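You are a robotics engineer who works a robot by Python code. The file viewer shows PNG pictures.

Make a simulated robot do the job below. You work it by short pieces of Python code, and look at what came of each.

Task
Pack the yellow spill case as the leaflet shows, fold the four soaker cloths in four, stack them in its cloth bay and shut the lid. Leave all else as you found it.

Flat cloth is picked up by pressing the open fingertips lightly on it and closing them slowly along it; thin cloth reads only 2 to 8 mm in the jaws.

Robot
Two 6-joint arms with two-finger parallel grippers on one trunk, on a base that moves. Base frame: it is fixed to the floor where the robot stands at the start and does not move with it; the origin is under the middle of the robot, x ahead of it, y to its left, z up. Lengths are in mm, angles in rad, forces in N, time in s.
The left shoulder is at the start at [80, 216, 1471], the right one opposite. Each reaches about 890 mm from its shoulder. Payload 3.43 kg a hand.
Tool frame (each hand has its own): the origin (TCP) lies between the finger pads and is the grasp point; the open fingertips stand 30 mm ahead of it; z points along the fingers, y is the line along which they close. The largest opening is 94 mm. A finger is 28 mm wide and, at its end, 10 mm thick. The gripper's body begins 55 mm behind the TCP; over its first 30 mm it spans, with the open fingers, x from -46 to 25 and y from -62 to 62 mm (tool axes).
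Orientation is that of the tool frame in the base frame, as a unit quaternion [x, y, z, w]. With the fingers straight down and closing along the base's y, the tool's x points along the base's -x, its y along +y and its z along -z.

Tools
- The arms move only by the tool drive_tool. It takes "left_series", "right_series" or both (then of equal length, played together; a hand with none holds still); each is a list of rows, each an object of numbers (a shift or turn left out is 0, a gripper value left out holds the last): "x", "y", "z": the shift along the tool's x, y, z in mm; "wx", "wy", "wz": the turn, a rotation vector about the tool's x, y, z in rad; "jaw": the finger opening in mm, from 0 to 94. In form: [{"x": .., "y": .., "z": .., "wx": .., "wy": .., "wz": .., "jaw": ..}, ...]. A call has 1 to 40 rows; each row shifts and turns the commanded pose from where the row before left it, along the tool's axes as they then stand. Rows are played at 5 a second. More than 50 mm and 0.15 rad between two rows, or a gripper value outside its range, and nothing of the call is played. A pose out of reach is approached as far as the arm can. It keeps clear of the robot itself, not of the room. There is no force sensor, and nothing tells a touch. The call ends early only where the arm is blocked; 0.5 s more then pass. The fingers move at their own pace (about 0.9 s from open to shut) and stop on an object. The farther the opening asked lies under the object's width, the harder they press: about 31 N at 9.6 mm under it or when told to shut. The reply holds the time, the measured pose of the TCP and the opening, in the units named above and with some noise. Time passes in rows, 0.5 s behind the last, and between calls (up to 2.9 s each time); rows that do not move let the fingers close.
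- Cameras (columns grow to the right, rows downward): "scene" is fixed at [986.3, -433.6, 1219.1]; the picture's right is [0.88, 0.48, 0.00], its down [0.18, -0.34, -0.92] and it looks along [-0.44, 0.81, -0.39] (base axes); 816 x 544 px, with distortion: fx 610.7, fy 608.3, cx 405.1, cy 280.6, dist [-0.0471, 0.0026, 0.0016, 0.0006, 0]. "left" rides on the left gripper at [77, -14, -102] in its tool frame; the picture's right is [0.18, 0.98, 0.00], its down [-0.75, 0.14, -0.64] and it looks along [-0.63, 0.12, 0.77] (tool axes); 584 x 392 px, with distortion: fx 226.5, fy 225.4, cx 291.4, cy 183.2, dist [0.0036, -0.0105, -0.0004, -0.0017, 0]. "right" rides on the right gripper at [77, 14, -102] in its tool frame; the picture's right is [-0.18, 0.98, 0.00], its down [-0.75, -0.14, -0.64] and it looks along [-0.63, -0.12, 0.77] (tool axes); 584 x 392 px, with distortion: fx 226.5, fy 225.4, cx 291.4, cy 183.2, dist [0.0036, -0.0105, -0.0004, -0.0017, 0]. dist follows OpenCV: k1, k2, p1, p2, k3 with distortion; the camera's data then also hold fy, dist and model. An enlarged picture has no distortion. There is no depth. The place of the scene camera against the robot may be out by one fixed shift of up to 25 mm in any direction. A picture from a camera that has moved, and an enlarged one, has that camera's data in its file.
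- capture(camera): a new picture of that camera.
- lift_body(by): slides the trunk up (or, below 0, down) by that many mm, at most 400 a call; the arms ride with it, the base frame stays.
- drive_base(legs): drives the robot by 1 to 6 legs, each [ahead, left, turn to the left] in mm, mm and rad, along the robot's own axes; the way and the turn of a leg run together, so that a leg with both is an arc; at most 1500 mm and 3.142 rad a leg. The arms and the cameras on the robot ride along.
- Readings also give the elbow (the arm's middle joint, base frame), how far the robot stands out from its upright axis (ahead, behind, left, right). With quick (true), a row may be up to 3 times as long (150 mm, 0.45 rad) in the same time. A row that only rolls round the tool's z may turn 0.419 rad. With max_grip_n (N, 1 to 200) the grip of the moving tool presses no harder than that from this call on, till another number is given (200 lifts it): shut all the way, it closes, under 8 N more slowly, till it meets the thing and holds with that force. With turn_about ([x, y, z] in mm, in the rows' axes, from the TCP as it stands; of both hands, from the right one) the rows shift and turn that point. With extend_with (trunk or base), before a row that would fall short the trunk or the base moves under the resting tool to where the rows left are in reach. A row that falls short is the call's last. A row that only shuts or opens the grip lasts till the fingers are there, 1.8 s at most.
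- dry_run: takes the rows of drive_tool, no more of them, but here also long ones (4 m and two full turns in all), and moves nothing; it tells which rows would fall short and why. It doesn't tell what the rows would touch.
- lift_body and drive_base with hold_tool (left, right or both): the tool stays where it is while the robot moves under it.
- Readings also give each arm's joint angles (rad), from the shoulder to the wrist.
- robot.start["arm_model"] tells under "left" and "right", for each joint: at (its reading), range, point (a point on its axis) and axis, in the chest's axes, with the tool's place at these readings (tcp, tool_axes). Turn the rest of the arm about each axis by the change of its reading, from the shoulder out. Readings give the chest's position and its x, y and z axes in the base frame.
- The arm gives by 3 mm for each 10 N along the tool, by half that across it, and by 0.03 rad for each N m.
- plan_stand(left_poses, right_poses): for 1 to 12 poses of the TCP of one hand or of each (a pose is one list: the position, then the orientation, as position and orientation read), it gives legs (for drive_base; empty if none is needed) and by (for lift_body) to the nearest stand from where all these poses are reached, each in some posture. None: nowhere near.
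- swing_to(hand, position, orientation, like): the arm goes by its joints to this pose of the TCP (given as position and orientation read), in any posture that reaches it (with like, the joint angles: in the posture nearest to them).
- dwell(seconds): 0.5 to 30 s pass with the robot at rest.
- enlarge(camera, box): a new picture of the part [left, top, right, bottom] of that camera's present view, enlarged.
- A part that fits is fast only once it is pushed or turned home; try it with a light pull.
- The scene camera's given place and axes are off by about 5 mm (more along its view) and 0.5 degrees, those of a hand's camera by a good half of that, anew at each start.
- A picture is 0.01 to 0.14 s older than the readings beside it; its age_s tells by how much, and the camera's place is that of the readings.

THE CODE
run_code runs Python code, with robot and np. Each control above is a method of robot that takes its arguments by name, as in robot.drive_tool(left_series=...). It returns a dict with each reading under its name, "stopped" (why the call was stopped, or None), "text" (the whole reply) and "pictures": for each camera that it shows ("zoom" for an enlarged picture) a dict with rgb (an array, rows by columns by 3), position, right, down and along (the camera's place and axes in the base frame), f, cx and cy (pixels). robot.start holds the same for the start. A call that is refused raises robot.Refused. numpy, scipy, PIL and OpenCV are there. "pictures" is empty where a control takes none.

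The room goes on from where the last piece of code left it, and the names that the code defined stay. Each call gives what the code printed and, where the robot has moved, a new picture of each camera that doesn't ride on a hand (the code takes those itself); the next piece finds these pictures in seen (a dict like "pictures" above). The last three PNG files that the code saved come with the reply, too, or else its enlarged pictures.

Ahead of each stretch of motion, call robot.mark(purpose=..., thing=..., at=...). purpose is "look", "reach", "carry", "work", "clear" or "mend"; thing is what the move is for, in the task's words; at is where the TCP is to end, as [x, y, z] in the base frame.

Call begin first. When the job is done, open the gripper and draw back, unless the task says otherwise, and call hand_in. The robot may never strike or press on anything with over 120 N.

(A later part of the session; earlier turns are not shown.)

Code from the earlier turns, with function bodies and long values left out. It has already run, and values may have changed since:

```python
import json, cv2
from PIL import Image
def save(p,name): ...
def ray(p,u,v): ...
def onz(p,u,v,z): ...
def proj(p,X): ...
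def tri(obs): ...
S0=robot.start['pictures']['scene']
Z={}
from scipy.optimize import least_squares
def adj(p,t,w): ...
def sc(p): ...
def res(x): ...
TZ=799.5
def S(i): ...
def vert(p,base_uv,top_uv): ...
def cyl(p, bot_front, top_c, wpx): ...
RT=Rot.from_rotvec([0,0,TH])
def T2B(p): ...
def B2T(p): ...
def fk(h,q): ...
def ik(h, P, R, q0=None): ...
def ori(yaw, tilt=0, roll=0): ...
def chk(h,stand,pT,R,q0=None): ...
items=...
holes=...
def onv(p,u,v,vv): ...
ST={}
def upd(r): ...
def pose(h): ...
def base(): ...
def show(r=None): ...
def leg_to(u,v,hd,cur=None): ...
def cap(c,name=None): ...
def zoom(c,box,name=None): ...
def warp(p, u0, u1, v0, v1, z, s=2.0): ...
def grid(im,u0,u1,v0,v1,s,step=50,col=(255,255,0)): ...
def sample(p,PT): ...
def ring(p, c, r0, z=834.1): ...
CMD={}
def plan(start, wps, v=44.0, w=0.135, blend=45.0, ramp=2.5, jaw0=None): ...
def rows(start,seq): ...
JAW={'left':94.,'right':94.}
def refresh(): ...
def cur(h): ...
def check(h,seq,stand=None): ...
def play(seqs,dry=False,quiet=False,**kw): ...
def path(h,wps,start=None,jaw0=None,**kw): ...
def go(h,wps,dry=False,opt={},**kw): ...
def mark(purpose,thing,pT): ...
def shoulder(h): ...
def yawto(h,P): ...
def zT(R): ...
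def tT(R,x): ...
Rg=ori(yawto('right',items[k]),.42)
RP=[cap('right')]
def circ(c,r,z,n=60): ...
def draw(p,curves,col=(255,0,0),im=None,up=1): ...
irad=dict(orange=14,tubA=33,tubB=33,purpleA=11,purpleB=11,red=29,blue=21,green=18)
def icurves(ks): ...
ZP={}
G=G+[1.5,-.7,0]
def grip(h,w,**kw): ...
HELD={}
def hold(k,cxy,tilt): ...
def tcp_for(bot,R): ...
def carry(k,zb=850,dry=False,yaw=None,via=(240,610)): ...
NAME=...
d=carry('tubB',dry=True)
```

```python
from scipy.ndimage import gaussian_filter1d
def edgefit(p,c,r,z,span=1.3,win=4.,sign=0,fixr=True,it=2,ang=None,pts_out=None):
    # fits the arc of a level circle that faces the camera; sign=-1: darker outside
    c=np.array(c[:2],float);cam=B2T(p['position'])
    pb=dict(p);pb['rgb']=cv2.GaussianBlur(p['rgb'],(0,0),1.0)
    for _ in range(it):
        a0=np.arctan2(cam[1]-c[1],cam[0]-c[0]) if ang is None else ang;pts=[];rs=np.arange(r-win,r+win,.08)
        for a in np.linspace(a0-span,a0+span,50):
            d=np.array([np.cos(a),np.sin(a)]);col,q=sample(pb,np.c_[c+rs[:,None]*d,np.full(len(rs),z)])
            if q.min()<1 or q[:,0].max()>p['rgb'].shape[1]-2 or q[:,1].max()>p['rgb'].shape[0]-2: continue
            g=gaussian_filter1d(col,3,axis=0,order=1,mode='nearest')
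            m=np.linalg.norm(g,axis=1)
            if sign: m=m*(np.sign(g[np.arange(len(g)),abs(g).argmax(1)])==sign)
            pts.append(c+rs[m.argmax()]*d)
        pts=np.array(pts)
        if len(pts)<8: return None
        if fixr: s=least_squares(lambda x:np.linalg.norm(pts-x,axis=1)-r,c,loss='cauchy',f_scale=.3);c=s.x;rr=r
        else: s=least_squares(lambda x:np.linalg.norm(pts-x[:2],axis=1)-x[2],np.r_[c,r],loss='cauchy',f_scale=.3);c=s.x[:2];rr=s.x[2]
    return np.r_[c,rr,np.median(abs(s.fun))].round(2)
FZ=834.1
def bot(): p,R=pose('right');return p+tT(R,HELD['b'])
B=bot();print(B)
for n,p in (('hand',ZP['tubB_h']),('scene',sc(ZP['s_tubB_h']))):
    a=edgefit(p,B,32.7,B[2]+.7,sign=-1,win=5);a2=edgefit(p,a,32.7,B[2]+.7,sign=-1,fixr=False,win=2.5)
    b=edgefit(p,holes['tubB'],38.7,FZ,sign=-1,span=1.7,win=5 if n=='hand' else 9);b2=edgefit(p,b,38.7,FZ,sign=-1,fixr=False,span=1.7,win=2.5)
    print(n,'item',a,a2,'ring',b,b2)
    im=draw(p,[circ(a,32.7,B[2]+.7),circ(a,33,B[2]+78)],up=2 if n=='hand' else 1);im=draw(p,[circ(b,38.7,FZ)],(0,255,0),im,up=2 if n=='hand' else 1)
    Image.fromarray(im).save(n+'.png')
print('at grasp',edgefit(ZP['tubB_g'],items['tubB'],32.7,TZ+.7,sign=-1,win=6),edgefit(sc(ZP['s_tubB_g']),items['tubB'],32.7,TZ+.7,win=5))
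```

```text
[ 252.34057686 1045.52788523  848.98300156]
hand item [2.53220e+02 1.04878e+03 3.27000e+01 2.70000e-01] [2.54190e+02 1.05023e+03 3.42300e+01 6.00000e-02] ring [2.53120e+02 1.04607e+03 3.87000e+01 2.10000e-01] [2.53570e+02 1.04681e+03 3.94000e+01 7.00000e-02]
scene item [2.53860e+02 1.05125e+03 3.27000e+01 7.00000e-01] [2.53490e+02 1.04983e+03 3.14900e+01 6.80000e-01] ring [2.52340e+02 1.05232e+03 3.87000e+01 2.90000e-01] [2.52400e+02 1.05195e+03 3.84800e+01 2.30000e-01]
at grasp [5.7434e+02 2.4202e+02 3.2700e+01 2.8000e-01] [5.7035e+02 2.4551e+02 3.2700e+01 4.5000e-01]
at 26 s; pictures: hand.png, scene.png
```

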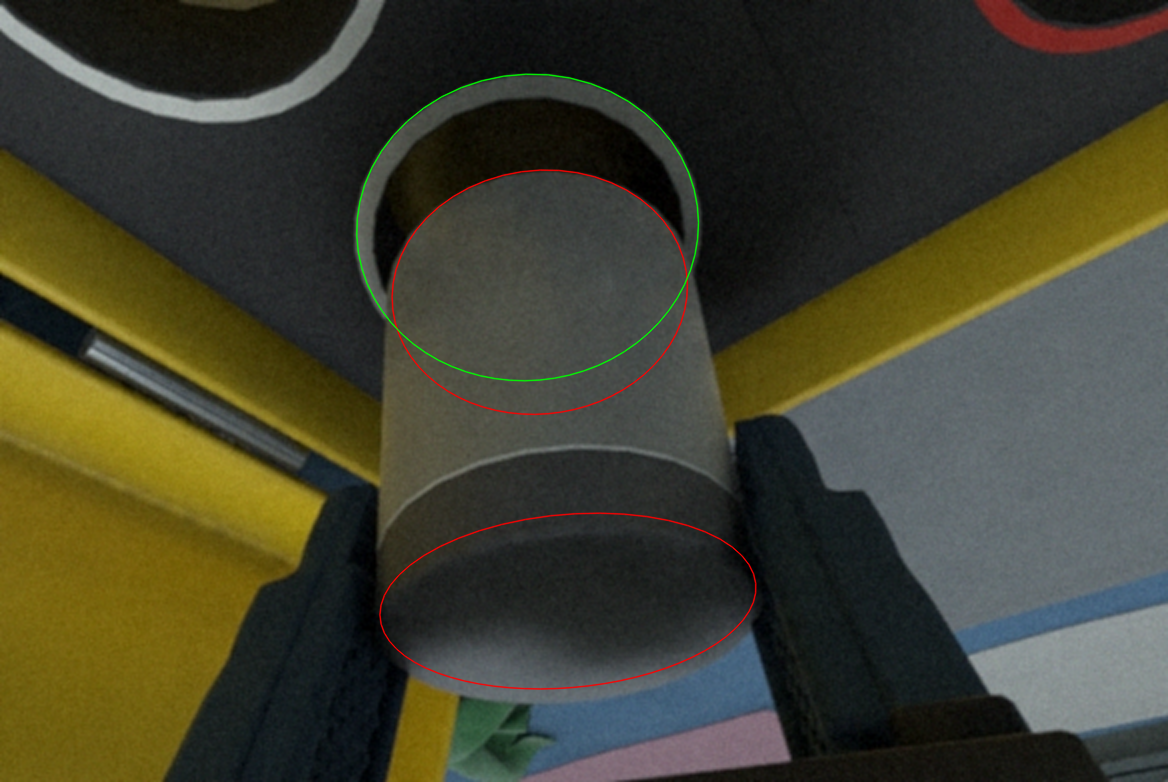

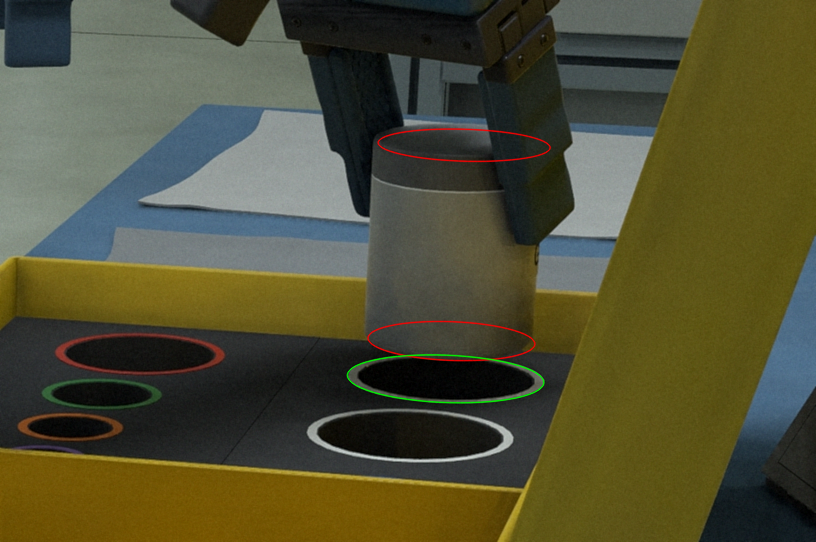

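```python
def insert(k,dxy,zb=TZ+2.5):
    p,R=cur('right');B=p+tT(R,HELD['b']);d=np.r_[dxy[0],dxy[1],0]
    e=p+d+[0,0,zb-B[2]];mark('carry',NAME[k],e)
    return go('right',[(p+d+[0,0,FZ+6-B[2]],R),(e,R)],v=9,blend=3,ramp=1.5)
insert('tubB',(-.2,-2.0))
ZP['tubB_i']=zoom('right',[160,0,440,230],'z0.png')
ZP['s_tubB_i']=zoom('scene',[450,130,550,215],'z1.png')
```

```text
right t 27.3 at [ 249.8 1038.   882.3] err [-0.1  0.4  2.6] rot [ 0.001 -0.003 -0.006] jaw 66.0 zs 1410.8
at 27 s; pictures: scene, z0.png, z1.png
```

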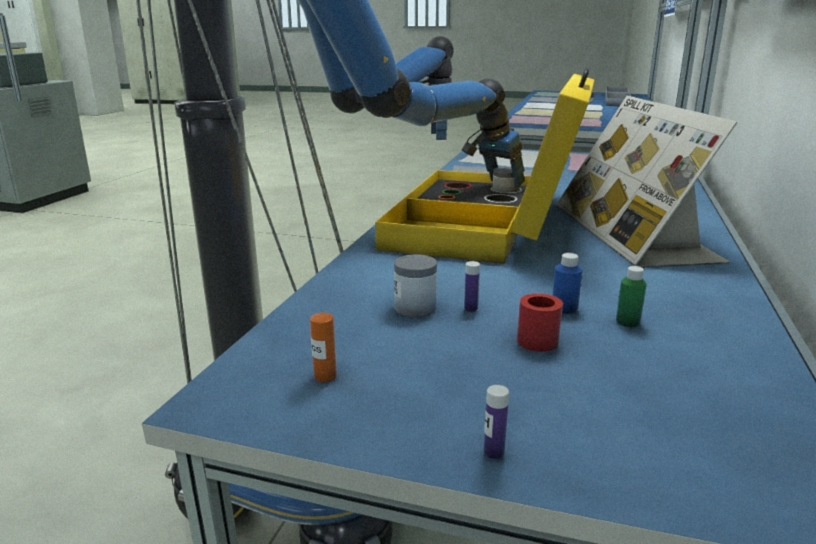

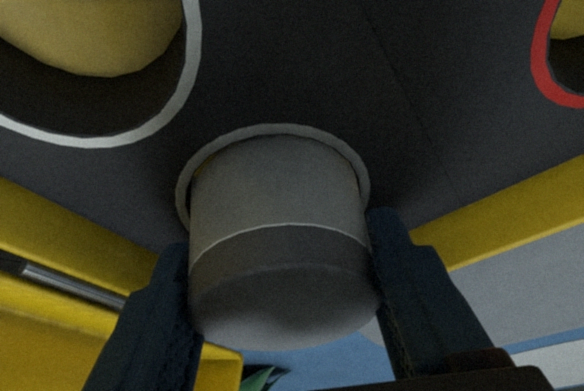

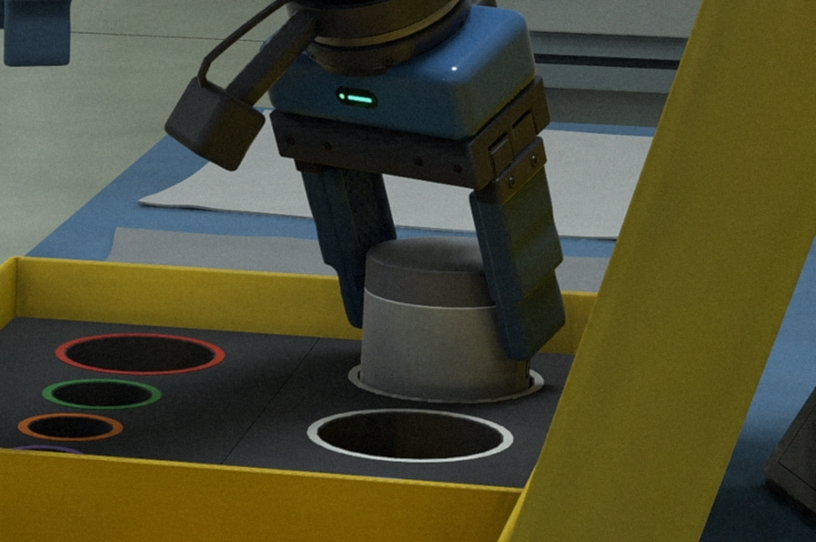

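```python
TILT=dict(tubA=.2,blue=.25,green=.25,red=.22,orange=.24,purpleA=.25,purpleB=.24)
DEPTH=dict(tubA=14,blue=27,green=26,red=9,orange=15,purpleA=15,purpleB=15)
def grasp_pose(k):
    Rg=ori(yawto('right',items[k]),TILT[k]);return items[k]-[0,0,DEPTH[k]]-15*zT(Rg),Rg
def release_and_next(open_to,k,dry=False,via=(225,610),pre=62):
    p,R=cur('right')
    if not dry:
        mark('clear',NAME[HELD['k']],p+[0,0,70]);grip('right',open_to)
    G,Rg=grasp_pose(k);P=G+[0,0,pre]-10*zT(Rg);w=min(94,2*irad[k]+32)
    if not dry: mark('reach',NAME[k],P)
    wps=[([p[0],p[1],962],R,open_to)]
    wps+=[([via[0],via[1],965],ori(yawto('right',via),TILT[k]),w)]
    if P[2]<945: wps+=[([P[0],P[1],960],Rg,w)]
    wps+=[(P,Rg,w)]
    return go('right',wps,dry=dry,blend=50)
k='tubA'
d=release_and_next(78,k,dry=True);G,Rg=grasp_pose(k);print(d['text'],check('right',[(G,Rg,0)]))
p,R=cur('right')
print(robot.dry_run(right_series=rows((p,R),[(p+[0,0,80],R,None),(G+[0,0,80],Rg,None),(G,Rg,None)]))['text'])
```

```text
right 21 ([0.0, 0.16, 151.35, 1046.82], [0.91, -0.32, 0.0, 2.31, -0.0, -1.79, -0.0])
right hand would fall short: row 17, 18, 19, 20, 21 (row 17: the arm would meet the robot's body; short by 33.0 mm and 0.122 rad; no clear posture reaches the last pose from here; it does with the base 71.0 mm ahead and 71.0 to the left; it does with the tool turned by [-0.122, 0.227, -0.035] rad about the base axes; with extend_with the robot looks for a place from which the rows are in reach) ([0.0, 0.46, 144.94, 1058.53], [0.91, -0.36, 0.0, 2.11, -0.0, -1.55, -0.0])
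right hand would fall short: row 2, 3 (row 2: the arm would meet the robot's body; short by 131.0 mm and 0.314 rad; no clear posture reaches the last pose from here; it does with the base 0.0 mm ahead and 100.0 to the left; it does with the tool turned by [-0.122, 0.227, -0.035] rad about the base axes; with extend_with the robot looks for a place from which the rows are in reach)
at 27 s; pictures: scene
```

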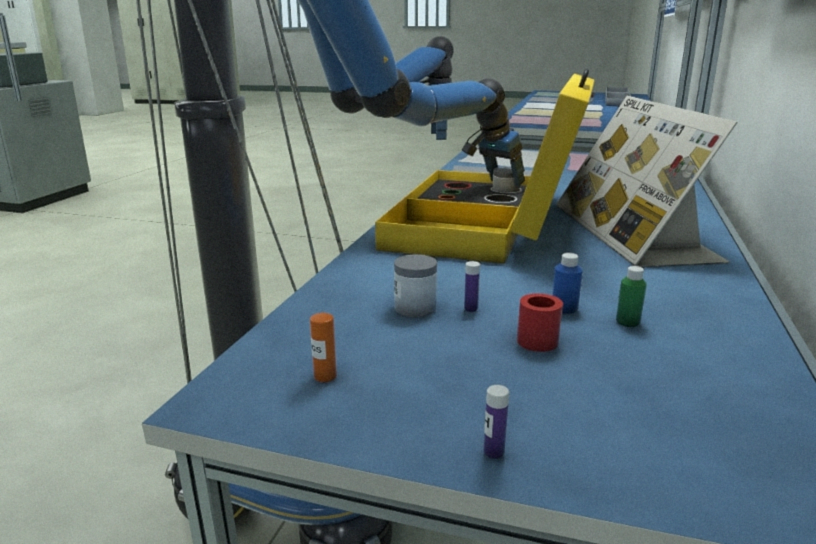

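```python
p,R=cur('right')
for tl in (.1,.05,0,-.05):
    TILT['tubA']=tl;G,Rg=grasp_pose('tubA')
    Rm=ori(yawto('right',(250,600)),.17)
    seq=[(p+[0,0,80],R,None),(np.array([250,600,962]),Rm,None),(np.r_[G[:2]+[15,0],935],ori(yawto('right',G),max(tl,.06)),None),(G+[0,0,30],Rg,None),(G,Rg,None),(G+[0,0,35],Rg,None),(G+[15,30,70],ori(yawto('right',G+[15,30,0]),max(tl,.08)),None)]
    print(tl,[check('right',[s])[0] for s in seq[1:]]);print(robot.dry_run(right_series=rows((p,R),seq))['text'][:150])
```

```text
0.1 [[0.0, 0.12, 214.56, 1049.19], [0.0, 0.14, 187.99, 1049.47], [0.0, 0.23, 168.81, 1052.6], [0.0, 0.33, 164.88, 1053.42], [0.0, 0.22, 169.74, 1052.41], [0.0, 0.1, 182.53, 1050.67]]
right hand would fall short: row 3, 4, 5, 6, 7 (row 3: the arm would meet the robot's body; short by 82.0 mm and 0.297 rad; no clear posture reaches t
0.05 [[0.0, 0.12, 214.56, 1049.19], [0.0, 0.09, 196.62, 1048.42], [0.0, 0.17, 179.32, 1050.69], [0.0, 0.27, 175.11, 1051.41], [0.0, 0.16, 180.31, 1050.53], [0.0, 0.07, 186.97, 1049.93]]
right hand would fall short: row 4, 5, 6, 7 (row 4: the arm would meet the robot's body; short by 15.0 mm and 0.0 rad; another posture of the arm reac
0 [[0.0, 0.12, 214.56, 1049.19], [0.0, 0.09, 197.34, 1048.34], [0.0, 0.12, 189.82, 1049.17], [0.0, 0.21, 185.42, 1049.76], [0.0, 0.1, 190.84, 1049.04], [0.0, 0.07, 187.63, 1049.82]]
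right hand would fall short: row 5 (row 5: the arm would meet the robot's body; short by 16.0 mm and 0.0 rad; another posture of the arm reaches the l
-0.05 [[0.0, 0.12, 214.56, 1049.19], [0.0, 0.09, 198.05, 1048.27], [0.0, 0.07, 200.25, 1048.02], [0.0, 0.16, 195.74, 1048.47], [0.0, 0.05, 201.28, 1047.93], [0.0, 0.07, 188.28, 1049.72]]
every row is in reach
at 27 s; pictures: scene
```

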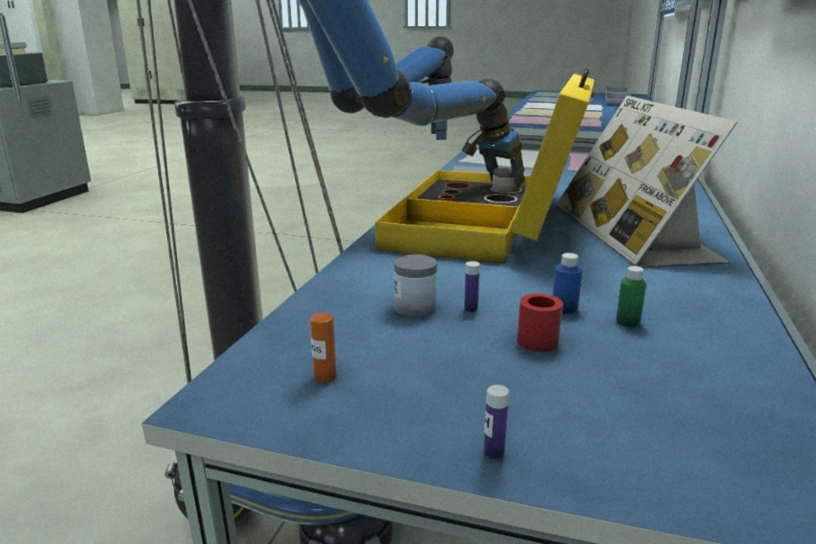

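```python
TILT['tubA']=-.04;G,Rg=grasp_pose('tubA');H=holes['tubA'];Rh=ori(yawto('right',H),-.04)
for z in (882,915,928): print(z,check('right',[(np.r_[H[:2],z],Rh,0)]))
wA=[([p[0],p[1],962],R,78),([245,600,962],ori(yawto('right',(245,600)),.17),94),(np.r_[G[:2]+[15,5],942],ori(yawto('right',G),.05),94),(G+[0,0,38],Rg,94)]
d=go('right',wA+[(G,Rg,90)],dry=True,blend=40);print(d['text'])
if d['text'].startswith('every'):
    mark('clear',NAME['tubB'],p+[0,0,70]);grip('right',78)
    mark('reach',NAME['tubA'],G+[0,0,38])
    go('right',wA,blend=40)
    ZP['tubA_pre']=zoom('right',[160,0,440,230])
    print(edgefit(ZP['tubA_pre'],items['tubA'],32.7,TZ+3.5,win=6),items['tubA'])
    Image.fromarray(draw(ZP['tubA_pre'],icurves(['tubA']))).save('z0.png')
```

```text
882 ([0.0, 0.36, 270.14, 1113.22], [-0.6, 0.51, 0.0, 1.09, 0.0, -1.64, -0.0])
915 ([0.0, 0.26, 269.57, 1112.51], [-0.6, 0.51, 0.0, 1.2, 0.0, -1.75, -0.0])
928 ([0.0, 0.22, 269.88, 1112.89], [-0.6, 0.51, 0.0, 1.24, 0.0, -1.79, -0.0])
right 22 ([0.0, 0.06, 185.92, 1046.66], [0.91, -0.21, 0.0, 2.0, -0.0, -1.84, -0.0])
every row is in reach
jaw 78.0 None [ 249.3 1038.   878.6]
right t 32.6 at [208.2 383.2 915.7] err [-1.4 -0.4 -0.8] rot [0.001 0.002 0.003] jaw 93.6 zs 1410.7
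[213.9  379.7   32.7    0.48] [209.06489205 383.80355771 877.5       ]
at 33 s; pictures: scene, z0.png
```

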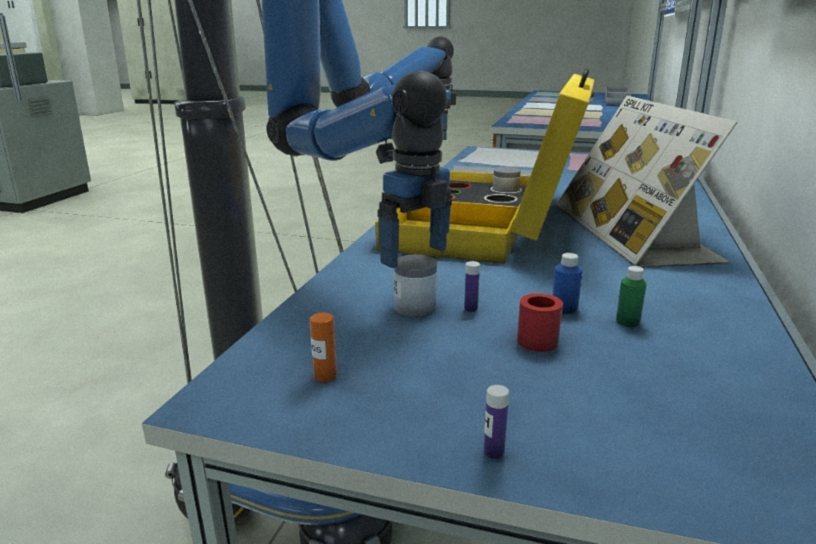

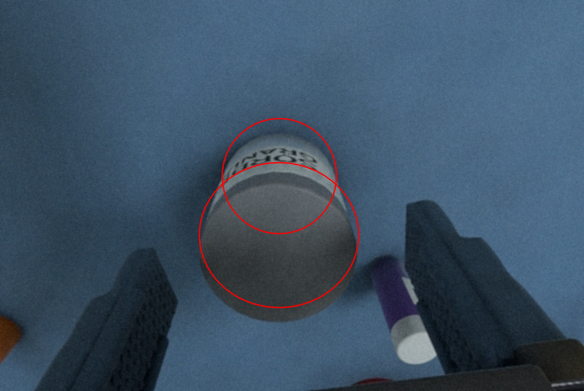

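```python
sft=np.array([3.5,-2.2,0]);G=G+sft
mark('reach',NAME['tubA'],G)
go('right',[(G,Rg,84)],v=25);grip('right',50)
hold('tubA',items['tubA']+sft,-.04)
ZP['tubA_g']=zoom('right',[160,0,440,230]);ZP['tubA_g_pose']=pose('right')
ZP['s_tubA_g']=zoom('scene',[360,240,480,325]);
c=tcp_for([H[0],H[1],845],Rh)
wB=[(G+[0,0,36],Rg),(G+[20,45,78],ori(yawto('right',G+[20,45,0]),.1)),([245,600,966],ori(yawto('right',(245,600)),.17)),([240,800,968],ori(yawto('right',(240,800)),.16)),(np.r_[c[:2]-[0,15],958],ori(yawto('right',H),.0)),(c,Rh)]
d=go('right',wB,dry=True,blend=40);print(d['text'])
if d['text'].startswith('every'):
    mark('carry',NAME['tubA'],c);go('right',wB,blend=40)
def measure(k,r_item,r_ring,zoff=1.7):
    p=ZP[k+'_h']=zoom('right',[160,0,440,230]);ZP[k+'_hpose']=pose('right');B=bot()
    a=edgefit(p,B,r_item,B[2]+zoff,win=5.5,sign=-1);a=edgefit(p,a,r_item,B[2]+zoff,win=1.5)
    b=edgefit(p,holes[k],r_ring,FZ,sign=-1,span=1.7,win=3.5)
    im=draw(p,[circ(a,r_item,B[2]+zoff)],up=1.5);im=draw(p,[circ(b,r_ring,FZ)],(0,255,0),im,up=1.5);Image.fromarray(im).save('z0.png')
    uv=proj(sc(S0),T2B(np.r_[holes[k][:2],865]))[0]
    ps=ZP['s_'+k+'_h']=zoom('scene',[uv[0]-50,uv[1]-40,uv[0]+50,uv[1]+40]);save(ps,'z1.png')
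    print('bottom',B.round(1),'item',a,'ring',b,'shift',(b-a)[:2].round(2));return (b-a)[:2]
dx=measure('tubA',32.7,38.7)
```

```text
right t 33.7 at [212.6 381.4 878.1] err [-0.5  0.1 -0.4] rot [0.001 0.004 0.003] jaw 83.6 zs 1410.7
jaw 65.2 None [212.6 381.7 878. ]
right 19 ([0.0, 0.06, 187.6, 1046.64], [-0.6, 0.51, 0.0, 1.23, 0.0, -1.78, -0.0])
every row is in reach
right t 38.9 at [250.8 953.3 922.4] err [-1.5 -0.3 -1.1] rot [0.    0.001 0.   ] jaw 65.2 zs 1410.7
bottom [250.7 953.5 843.9] item [2.5045e+02 9.4867e+02 3.2700e+01 3.0000e-01] ring [2.5302e+02 9.5598e+02 3.8700e+01 1.3000e-01] shift [2.57 7.31]
at 39 s; pictures: scene, z0.png, z1.png
```

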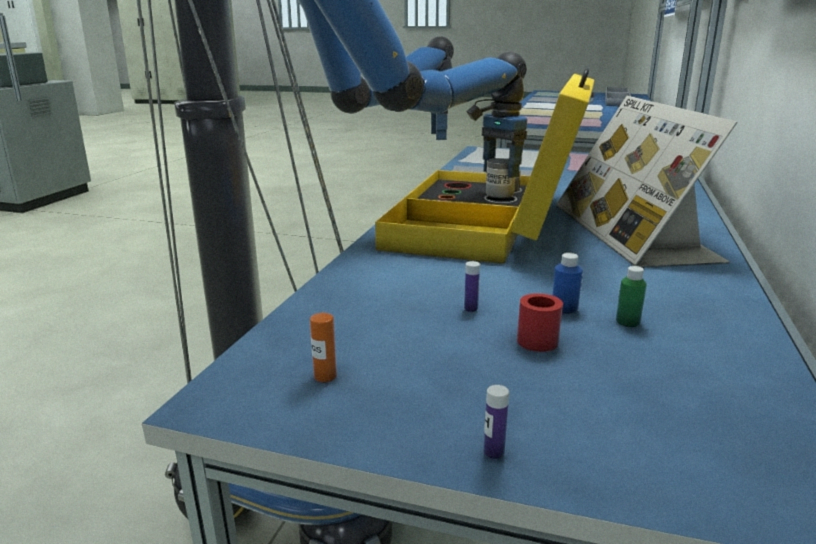

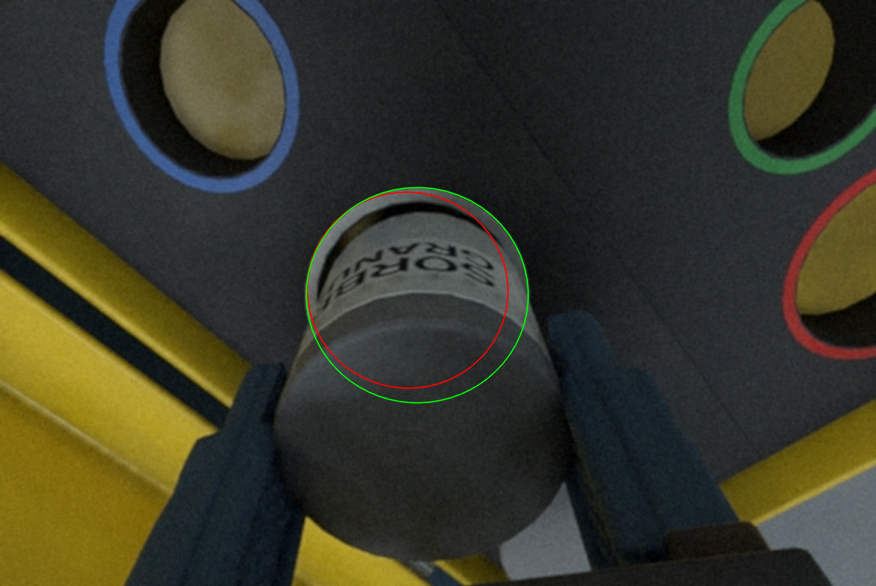

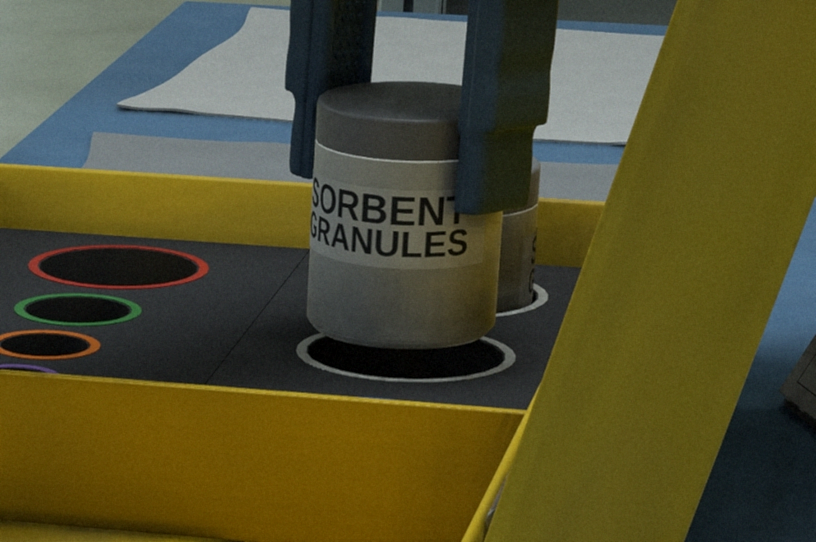

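```python
def sides(p,c,r,z0,z1):
    cam=B2T(p['position']);d=np.array(c[:2])-cam[:2];D=np.linalg.norm(d);a=np.arctan2(-d[1],-d[0]);out=[]
    for s in(-1,1):
        b=a+s*np.arccos(min(1,r/D));q=np.array(c[:2])+r*np.array([np.cos(b),np.sin(b)]);out.append(np.array([np.r_[q,z0],np.r_[q,z1]]))
    return out
def measure(k,r_item,r_ring,zoff=1.7,init=None,win=2.2,h=None,span=1.15):
    B=bot();pc=cap('right');uv=proj(pc,T2B(B))[0];hw=max(55,r_ring*2.3)
    p=ZP[k+'_h']=zoom('right',[uv[0]-hw*1.2,max(0,uv[1]-hw*.95),uv[0]+hw*1.2,uv[1]+hw*.65]);ZP[k+'_hpose']=pose('right')
    fw=(B-B2T(p['position']))[:2];fw/=np.linalg.norm(fw)
    c0=B[:2]+fw*(2.5 if init is None else init)
    a=edgefit(p,c0,r_item,B[2]+zoff,win=win,sign=-1,span=span);a=edgefit(p,a,r_item,B[2]+zoff,win=1.2,sign=-1,span=span)
    b=edgefit(p,holes[k][:2]+fw*1.5,r_ring,FZ,sign=-1,span=1.5,win=3)
    h=h or items[k][2]-TZ
    im=draw(p,[circ(a,r_item,B[2]+zoff)]+sides(p,a,r_item+.3,B[2],B[2]+h),up=1.5);im=draw(p,[circ(b,r_ring,FZ)],(0,255,0),im,up=1.5);Image.fromarray(im).save('z0.png')
    uv=proj(sc(S0),T2B(np.r_[holes[k][:2],870]))[0]
    ps=ZP['s_'+k+'_h']=zoom('scene',[uv[0]-45,uv[1]-36,uv[0]+45,uv[1]+36]);ps=sc(ps)
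    off=b[:2]-holes[k][:2]
    Image.fromarray(draw(ps,sides(ps,a[:2]-off,r_item+.3,B[2],B[2]+h)+[circ(holes[k],r_ring,FZ)])).save('z1.png')
    print('bottom',B.round(1),'item',a,'ring',b,'shift',(b-a)[:2].round(2));return (b-a)[:2]
np.set_printoptions(suppress=True)
dx=measure('tubA',32.7,38.7)
```

```text
bottom [250.7 953.5 843.9] item [250.49 956.23  32.7    0.09] ring [253.07 956.15  38.7    0.12] shift [ 2.58 -0.08]
at 39 s; pictures: z0.png, z1.png
```

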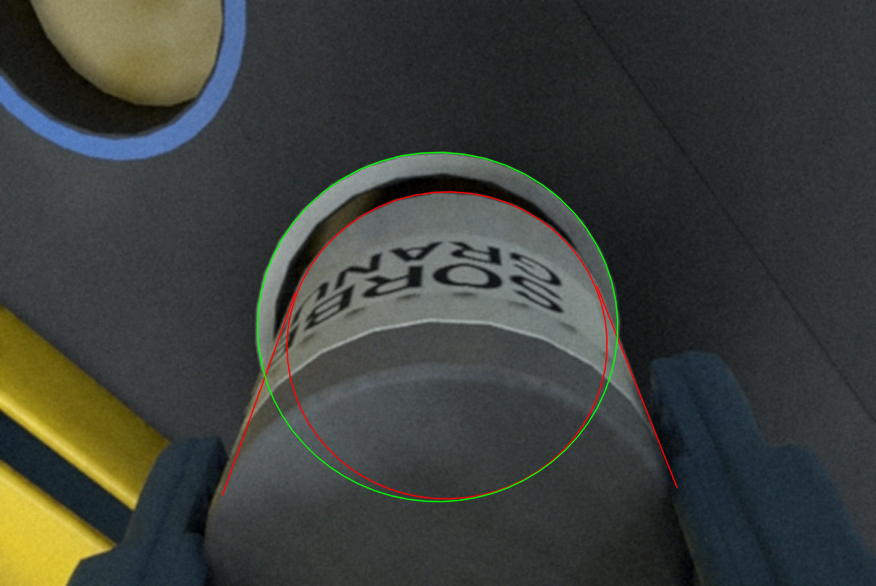

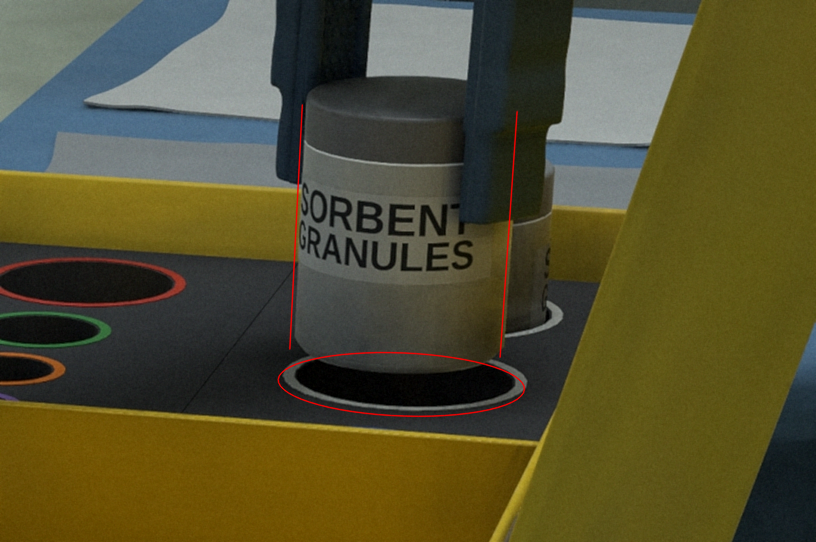

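```python
def cap(c,name=None):
    r=robot.capture(camera=c);upd(r);p=r['pictures'][c]
    if name: save(p,name)
    return p
es=[]
for i in range(4):
    cap('right');es.append(pose('right')[0]-cur('right')[0])
print(np.round(es,1))
e=np.mean(es,0)
insert('tubA',(2.3+.4*e[0],-.2+.4*e[1]),zb=TZ+4.5)
ZP['tubA_i']=zoom('right',[160,0,440,230],'z0.png')
```

```text
[[-1.5 -0.3 -1.1]
 [-1.5 -0.3 -1.1]
 [-1.5 -0.3 -1.1]
 [-1.5 -0.3 -1.1]]
right t 40.3 at [253.2 953.7 883. ] err [-0.9  0.4  0.5] rot [-0.001 -0.001  0.   ] jaw 65.2 zs 1410.8
at 40 s; pictures: scene, z0.png
```

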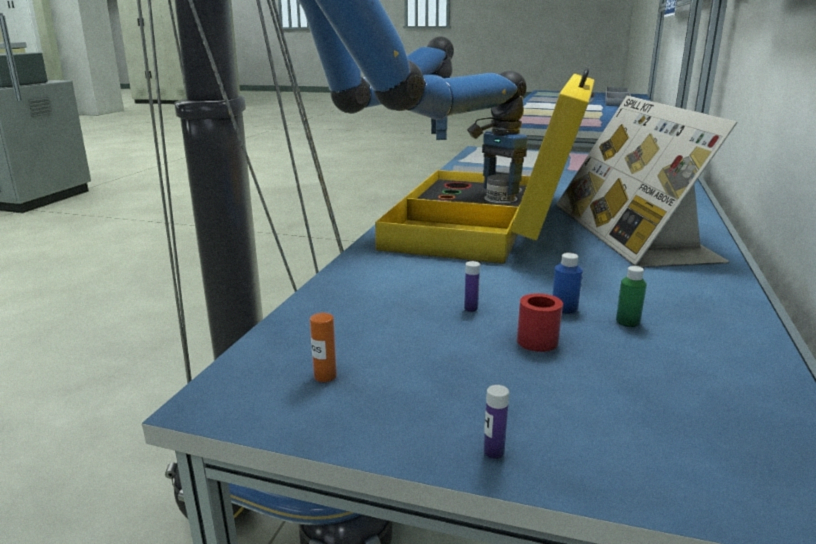

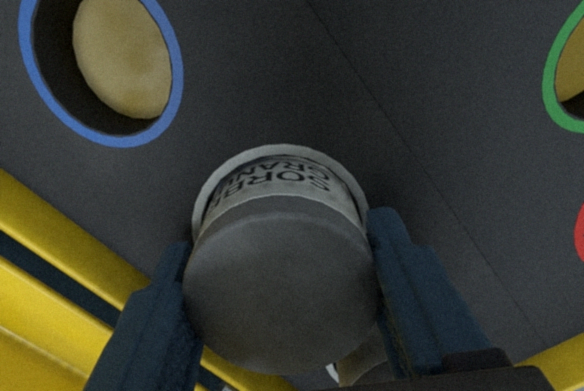

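```python
VIA=(245,565)
def release_and_next(open_to,k,dry=False,via=VIA,pre=62):
    p,R=cur('right');G,Rg=grasp_pose(k);P=G+[0,0,pre]-10*zT(Rg);w=min(94,2*irad[k]+32)
    wps=[([p[0],p[1],962],R if HELD['tilt']>.15 else ori(yawto('right',p),.08),open_to)]
    wps+=[([via[0],via[1],962],ori(yawto('right',via),.2),w)]
    if P[2]<945: wps+=[([P[0],P[1],958],Rg,w)]
    wps+=[(P,Rg,w)]
    d=go('right',wps+[(G,Rg,w)],dry=True,blend=50,jaw0=open_to);print(d['text'])
    if dry or not d['text'].startswith('every'): return
    mark('clear',NAME[HELD['k']],p+[0,0,70]);grip('right',open_to)
    mark('reach',NAME[k],P)
    go('right',wps,blend=50)
    pz=ZP[k+'_pre']=zoom('right',[170,0,410,180])
    Image.fromarray(draw(pz,icurves([k]),up=1.5)).save('z0.png')
    print('fit',edgefit(pz,items[k],irad[k]-.3,TZ+1.5,win=7),items[k].round(1))
release_and_next(78,'blue',pre=68)
save(zoom('scene',[430,150,550,230]),'z1.png')
```

```text
right 19 ([0.0, 0.09, 207.48, 1046.86], [0.53, 0.15, 0.0, 1.58, -0.0, -1.49, -0.0])
every row is in reach
jaw 78.4 None [252.9 953.8 881.7]
right t 45.4 at [426.3 453.7 952.8] err [-2.1 -0.7 -0.1] rot [ 0.003  0.001 -0.002] jaw 74.4 zs 1410.7
fit [437.45 448.61  20.7    0.24] [434.5 453.6 887.7]
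at 45 s; pictures: scene, z0.png, z1.png
```

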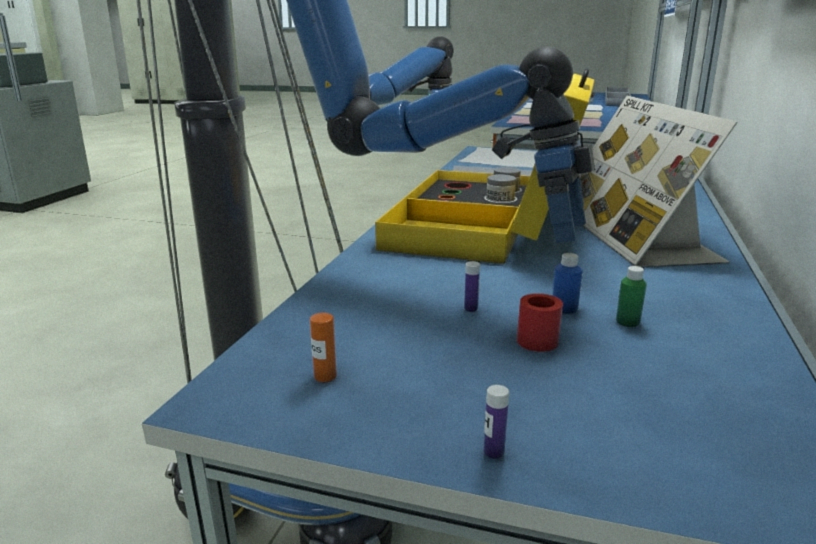

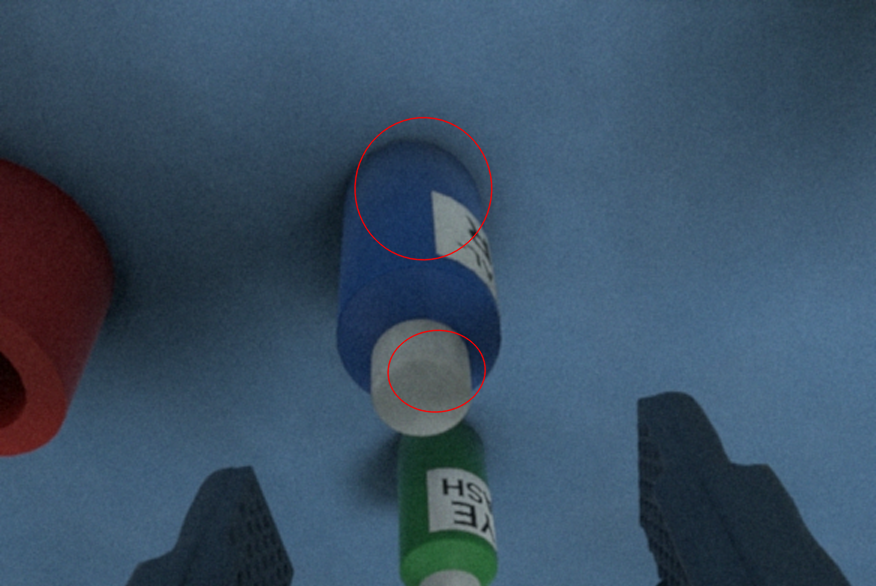

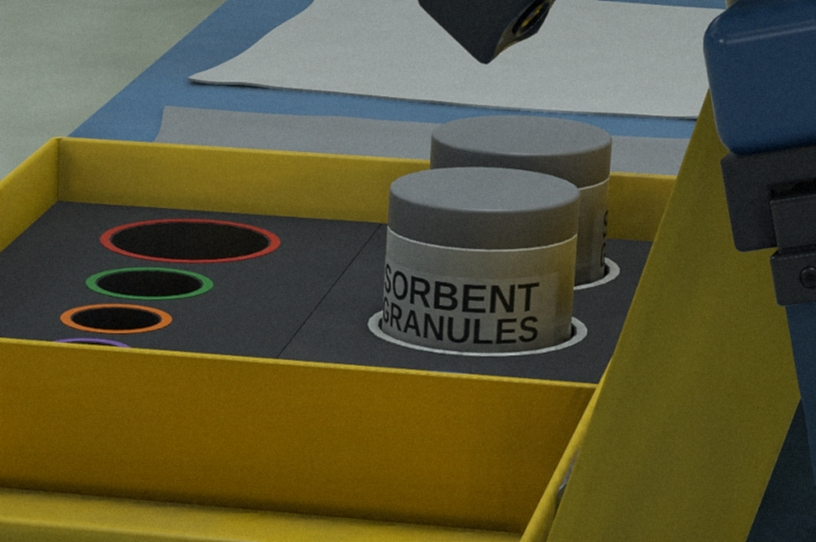

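```python
camT=B2T(sc(S0)['position'])
for kk in ('blue','green','red','orange','purpleA','purpleB'):
    z=items[kk][2];items[kk]=camT+(items[kk]-camT)*(1-2/412);items[kk][2]=z+1
print({k:v.round(1).tolist() for k,v in items.items()})
def sync(h): CMD[h]=pose(h)
def carry(k,zb=846,dry=False,via=VIA):
    t=HELD['tilt'];p,R=cur('right');H=holes[k];Rh=ori(yawto('right',H),t)
    Rm=ori(yawto('right',via),t)
    up=p+[0,0,108];a=tcp_for([via[0],via[1],905],Rm);b=tcp_for([H[0],H[1],905],Rh);c=tcp_for([H[0],H[1],zb],Rh)
    wps=[(up,R),(a,Rm),(b,Rh),(c,Rh)]
    d=go('right',wps,dry=True,blend=45);print(d['text'])
    if dry or not d['text'].startswith('every'): return False
    mark('carry',NAME[k],c);go('right',wps,blend=45);return True
def take(k,xy=None):
    if xy is not None: items[k][:2]=xy
    sync('right');G,Rg=grasp_pose(k);mark('reach',NAME[k],G)
    go('right',[(G,Rg,2*irad[k]+20)],v=30);grip('right',2*irad[k]-14);hold(k,items[k],TILT[k])
take('blue',(435.2,448.8))
if carry('blue'): dx=measure('blue',20.7,26.7,zoff=1.2,h=65)
```

```text
{'orange': [159.1, 150.3, 884.0], 'tubA': [209.1, 383.8, 877.5], 'purpleB': [294.3, 402.9, 876.7], 'red': [405.4, 323.3, 862.3], 'blue': [434.6, 449.2, 888.7], 'green': [529.5, 427.2, 886.5], 'tubB': [569.5, 243.0, 877.7], 'purpleA': [386.8, 63.7, 876.7]}
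right t 46.9 at [432.5 449.8 875.4] err [ 1.   0.5 -0.8] rot [-0.005  0.002  0.003] jaw 62.4 zs 1410.7
jaw 40.8 None [432.7 449.9 875.2]
right 18 ([0.0, 0.14, 205.87, 1046.61], [-0.5, 0.12, 0.0, 1.77, 0.0, -1.64, 0.0])
every row is in reach
right t 51.8 at [251.1 864.5 919.4] err [ 0.7  0.4 -2.3] rot [-0.003  0.002 -0.002] jaw 40.8 zs 1410.7
bottom [252.9 866.2 843.7] item [253.99 870.45  20.7    0.16] ring [253.72 869.51  26.7    0.11] shift [-0.27 -0.94]
at 52 s; pictures: scene, z0.png, z1.png
```

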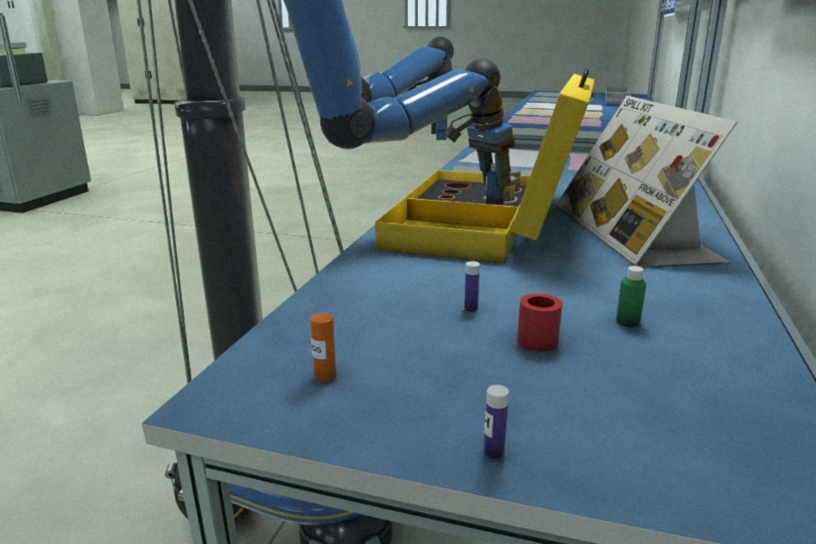

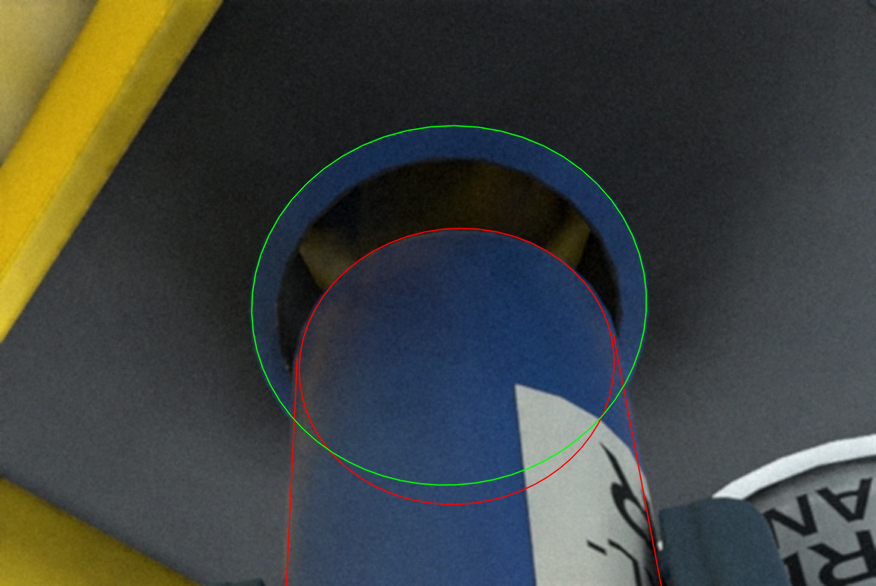

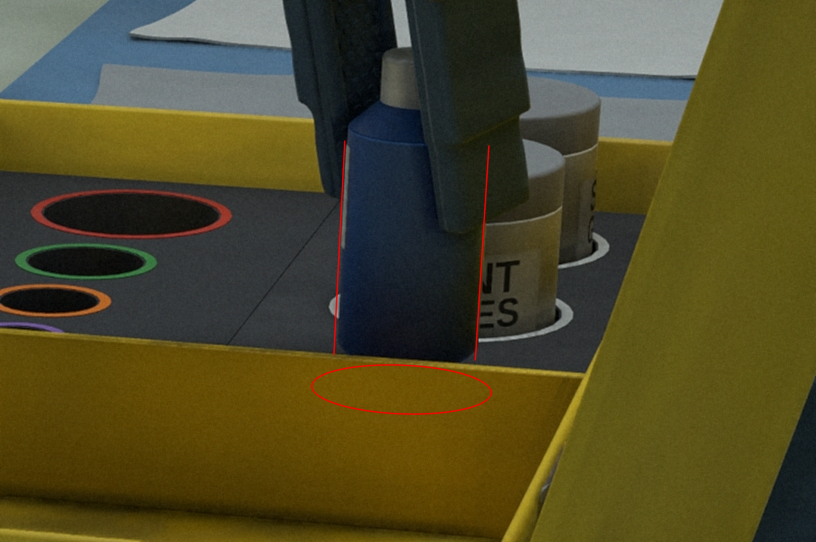

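```python
def insert(k,dxy,zb=TZ+4.3):
    p,R=cur('right');B=bot();d=np.r_[dxy[0],dxy[1],0]
    e=p+d+[0,0,zb-B[2]];mark('carry',NAME[k],e)
    go('right',[(p+d+[0,0,FZ+4-B[2]],R),(e,R)],v=9,blend=2,ramp=1.5)
    ZP[k+'_i']=zoom('right',[180,40,420,230]);print('bottom above table',round(bot()[2]-TZ,1))
    save(ZP[k+'_i'],'z2.png')
    return bot()[2]-TZ<6.5
if insert('blue',dx): release_and_next(56,'red',pre=60)
```

```text
right t 53.2 at [250.8 863.5 880.2] err [ 0.7  0.3 -1.6] rot [-0.003  0.002 -0.002] jaw 40.8 zs 1410.7
bottom above table 5.0
right 20 ([0.0, 0.16, 204.03, 1046.56], [0.82, 0.19, 0.0, 1.51, -0.0, -1.48, -0.0])
every row is in reach
jaw 55.6 None [250.8 863.6 879.8]
right t 57.9 at [401.2 326.  938.2] err [0.8 0.4 0.5] rot [-0.005  0.004  0.002] jaw 89.6 zs 1410.7
fit [408.29 326.37  28.7    0.13] [405.4 323.3 862.3]
at 58 s; pictures: scene, z2.png, z0.png
```

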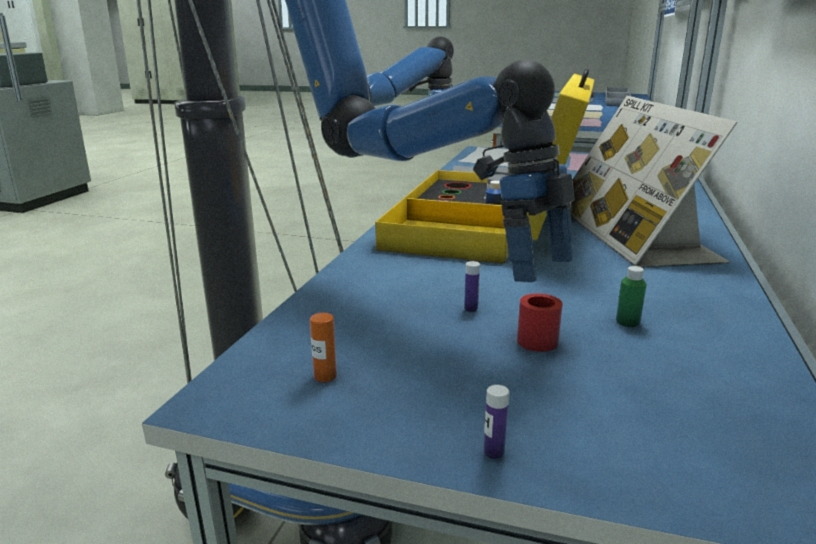

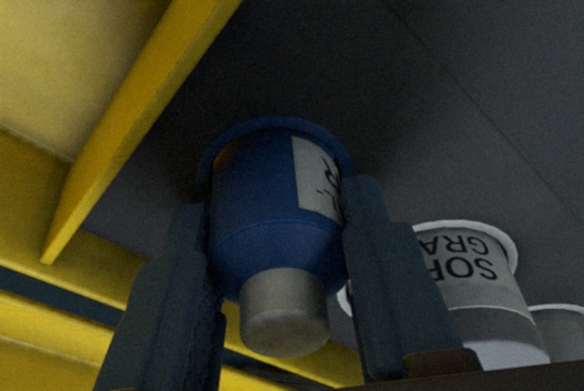

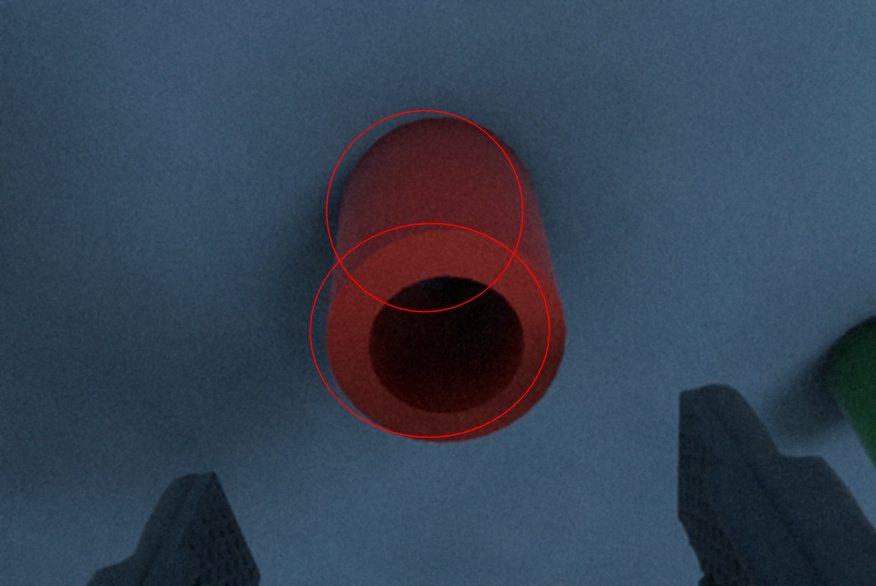

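```python
items['red'][2]=861.5
take('red',(406.3,327))
if carry('red'): dx=measure('red',29,34.8,zoff=0.3,init=2.2)
```

```text
right t 59.9 at [403.5 328.3 867. ] err [ 0.2 -0.  -0.1] rot [-0.002 -0.007 -0.005] jaw 77.6 zs 1410.7
jaw 56.4 None [403.4 328.2 866.7]
right 24 ([0.0, 0.13, 202.6, 1046.56], [-0.89, 0.44, 0.0, 1.29, 0.0, -1.51, -0.0])
every row is in reach
right t 65.6 at [ 127.4 1047.5  911.9] err [ 1.4  0.2 -1.3] rot [-0.002 -0.006 -0.004] jaw 56.4 zs 1410.7
bottom [ 128.5 1049.9  844.7] item [ 127.78 1053.59   29.      0.15] ring [ 127.75 1051.54   34.8     0.12] shift [-0.03 -2.05]
at 66 s; pictures: scene, z0.png, z1.png
```

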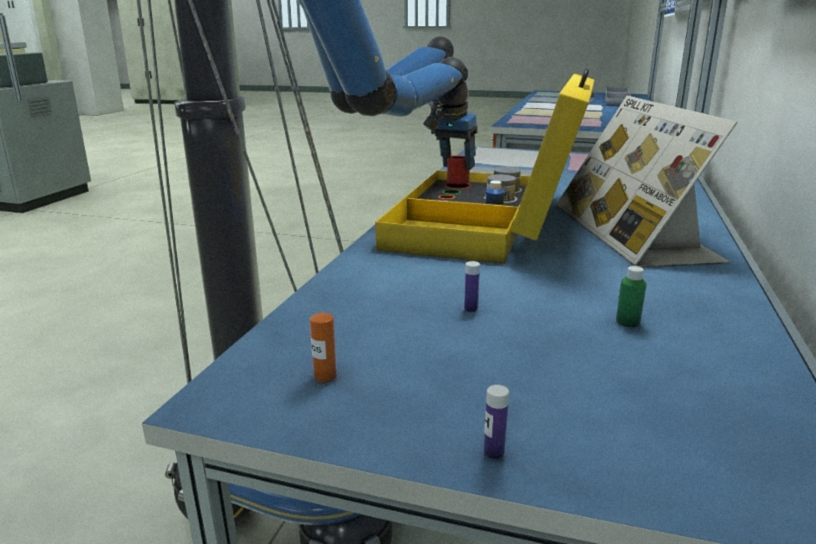

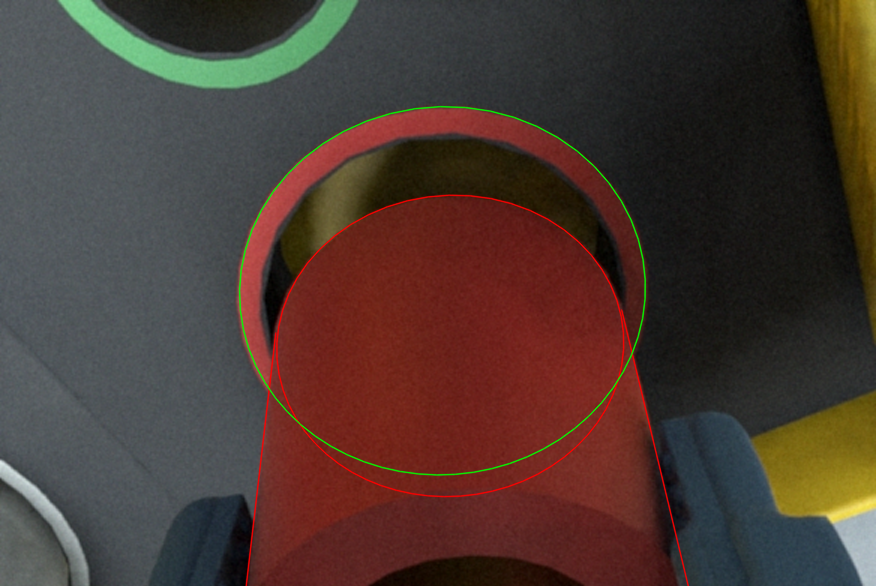

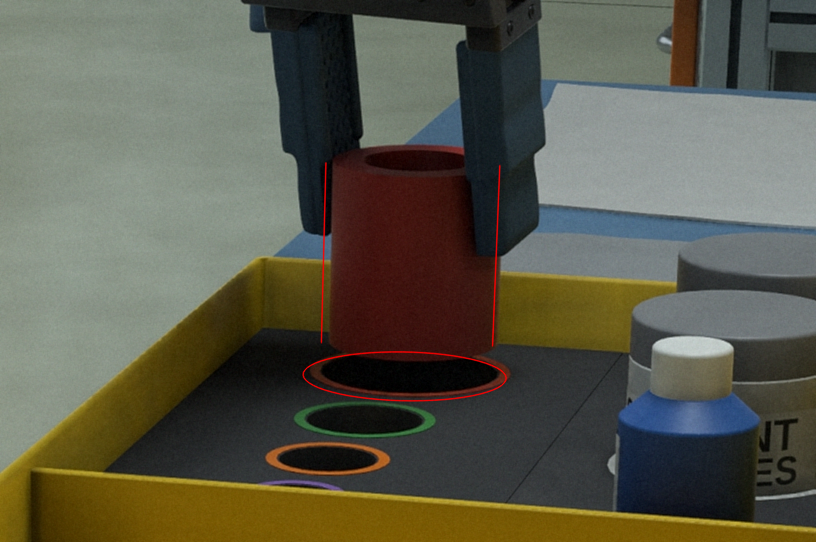

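```python
items['green'][:2]=[529.7,429.5]
if insert('red',(-.1,-1.7)): release_and_next(72,'green',pre=66)
```

```text
right t 67.1 at [ 127.6 1046.1  872. ] err [ 1.7  0.4 -0.3] rot [-0.002 -0.006 -0.004] jaw 56.4 zs 1410.7
bottom above table 5.3
right 24 ([0.0, 0.15, 207.38, 1046.56], [0.55, 0.45, 0.0, 1.16, -0.0, -1.35, -0.0])
every row is in reach
jaw 72.4 None [ 127.7 1046.4  871.2]
right t 73.0 at [524.  429.4 951.1] err [ 0.4 -1.   0.4] rot [ 0.    -0.003 -0.003] jaw 68.4 zs 1410.7
fit [532.73 426.13  17.7    0.27] [529.7 429.5 886.5]
at 73 s; pictures: scene, z2.png, z0.png
```

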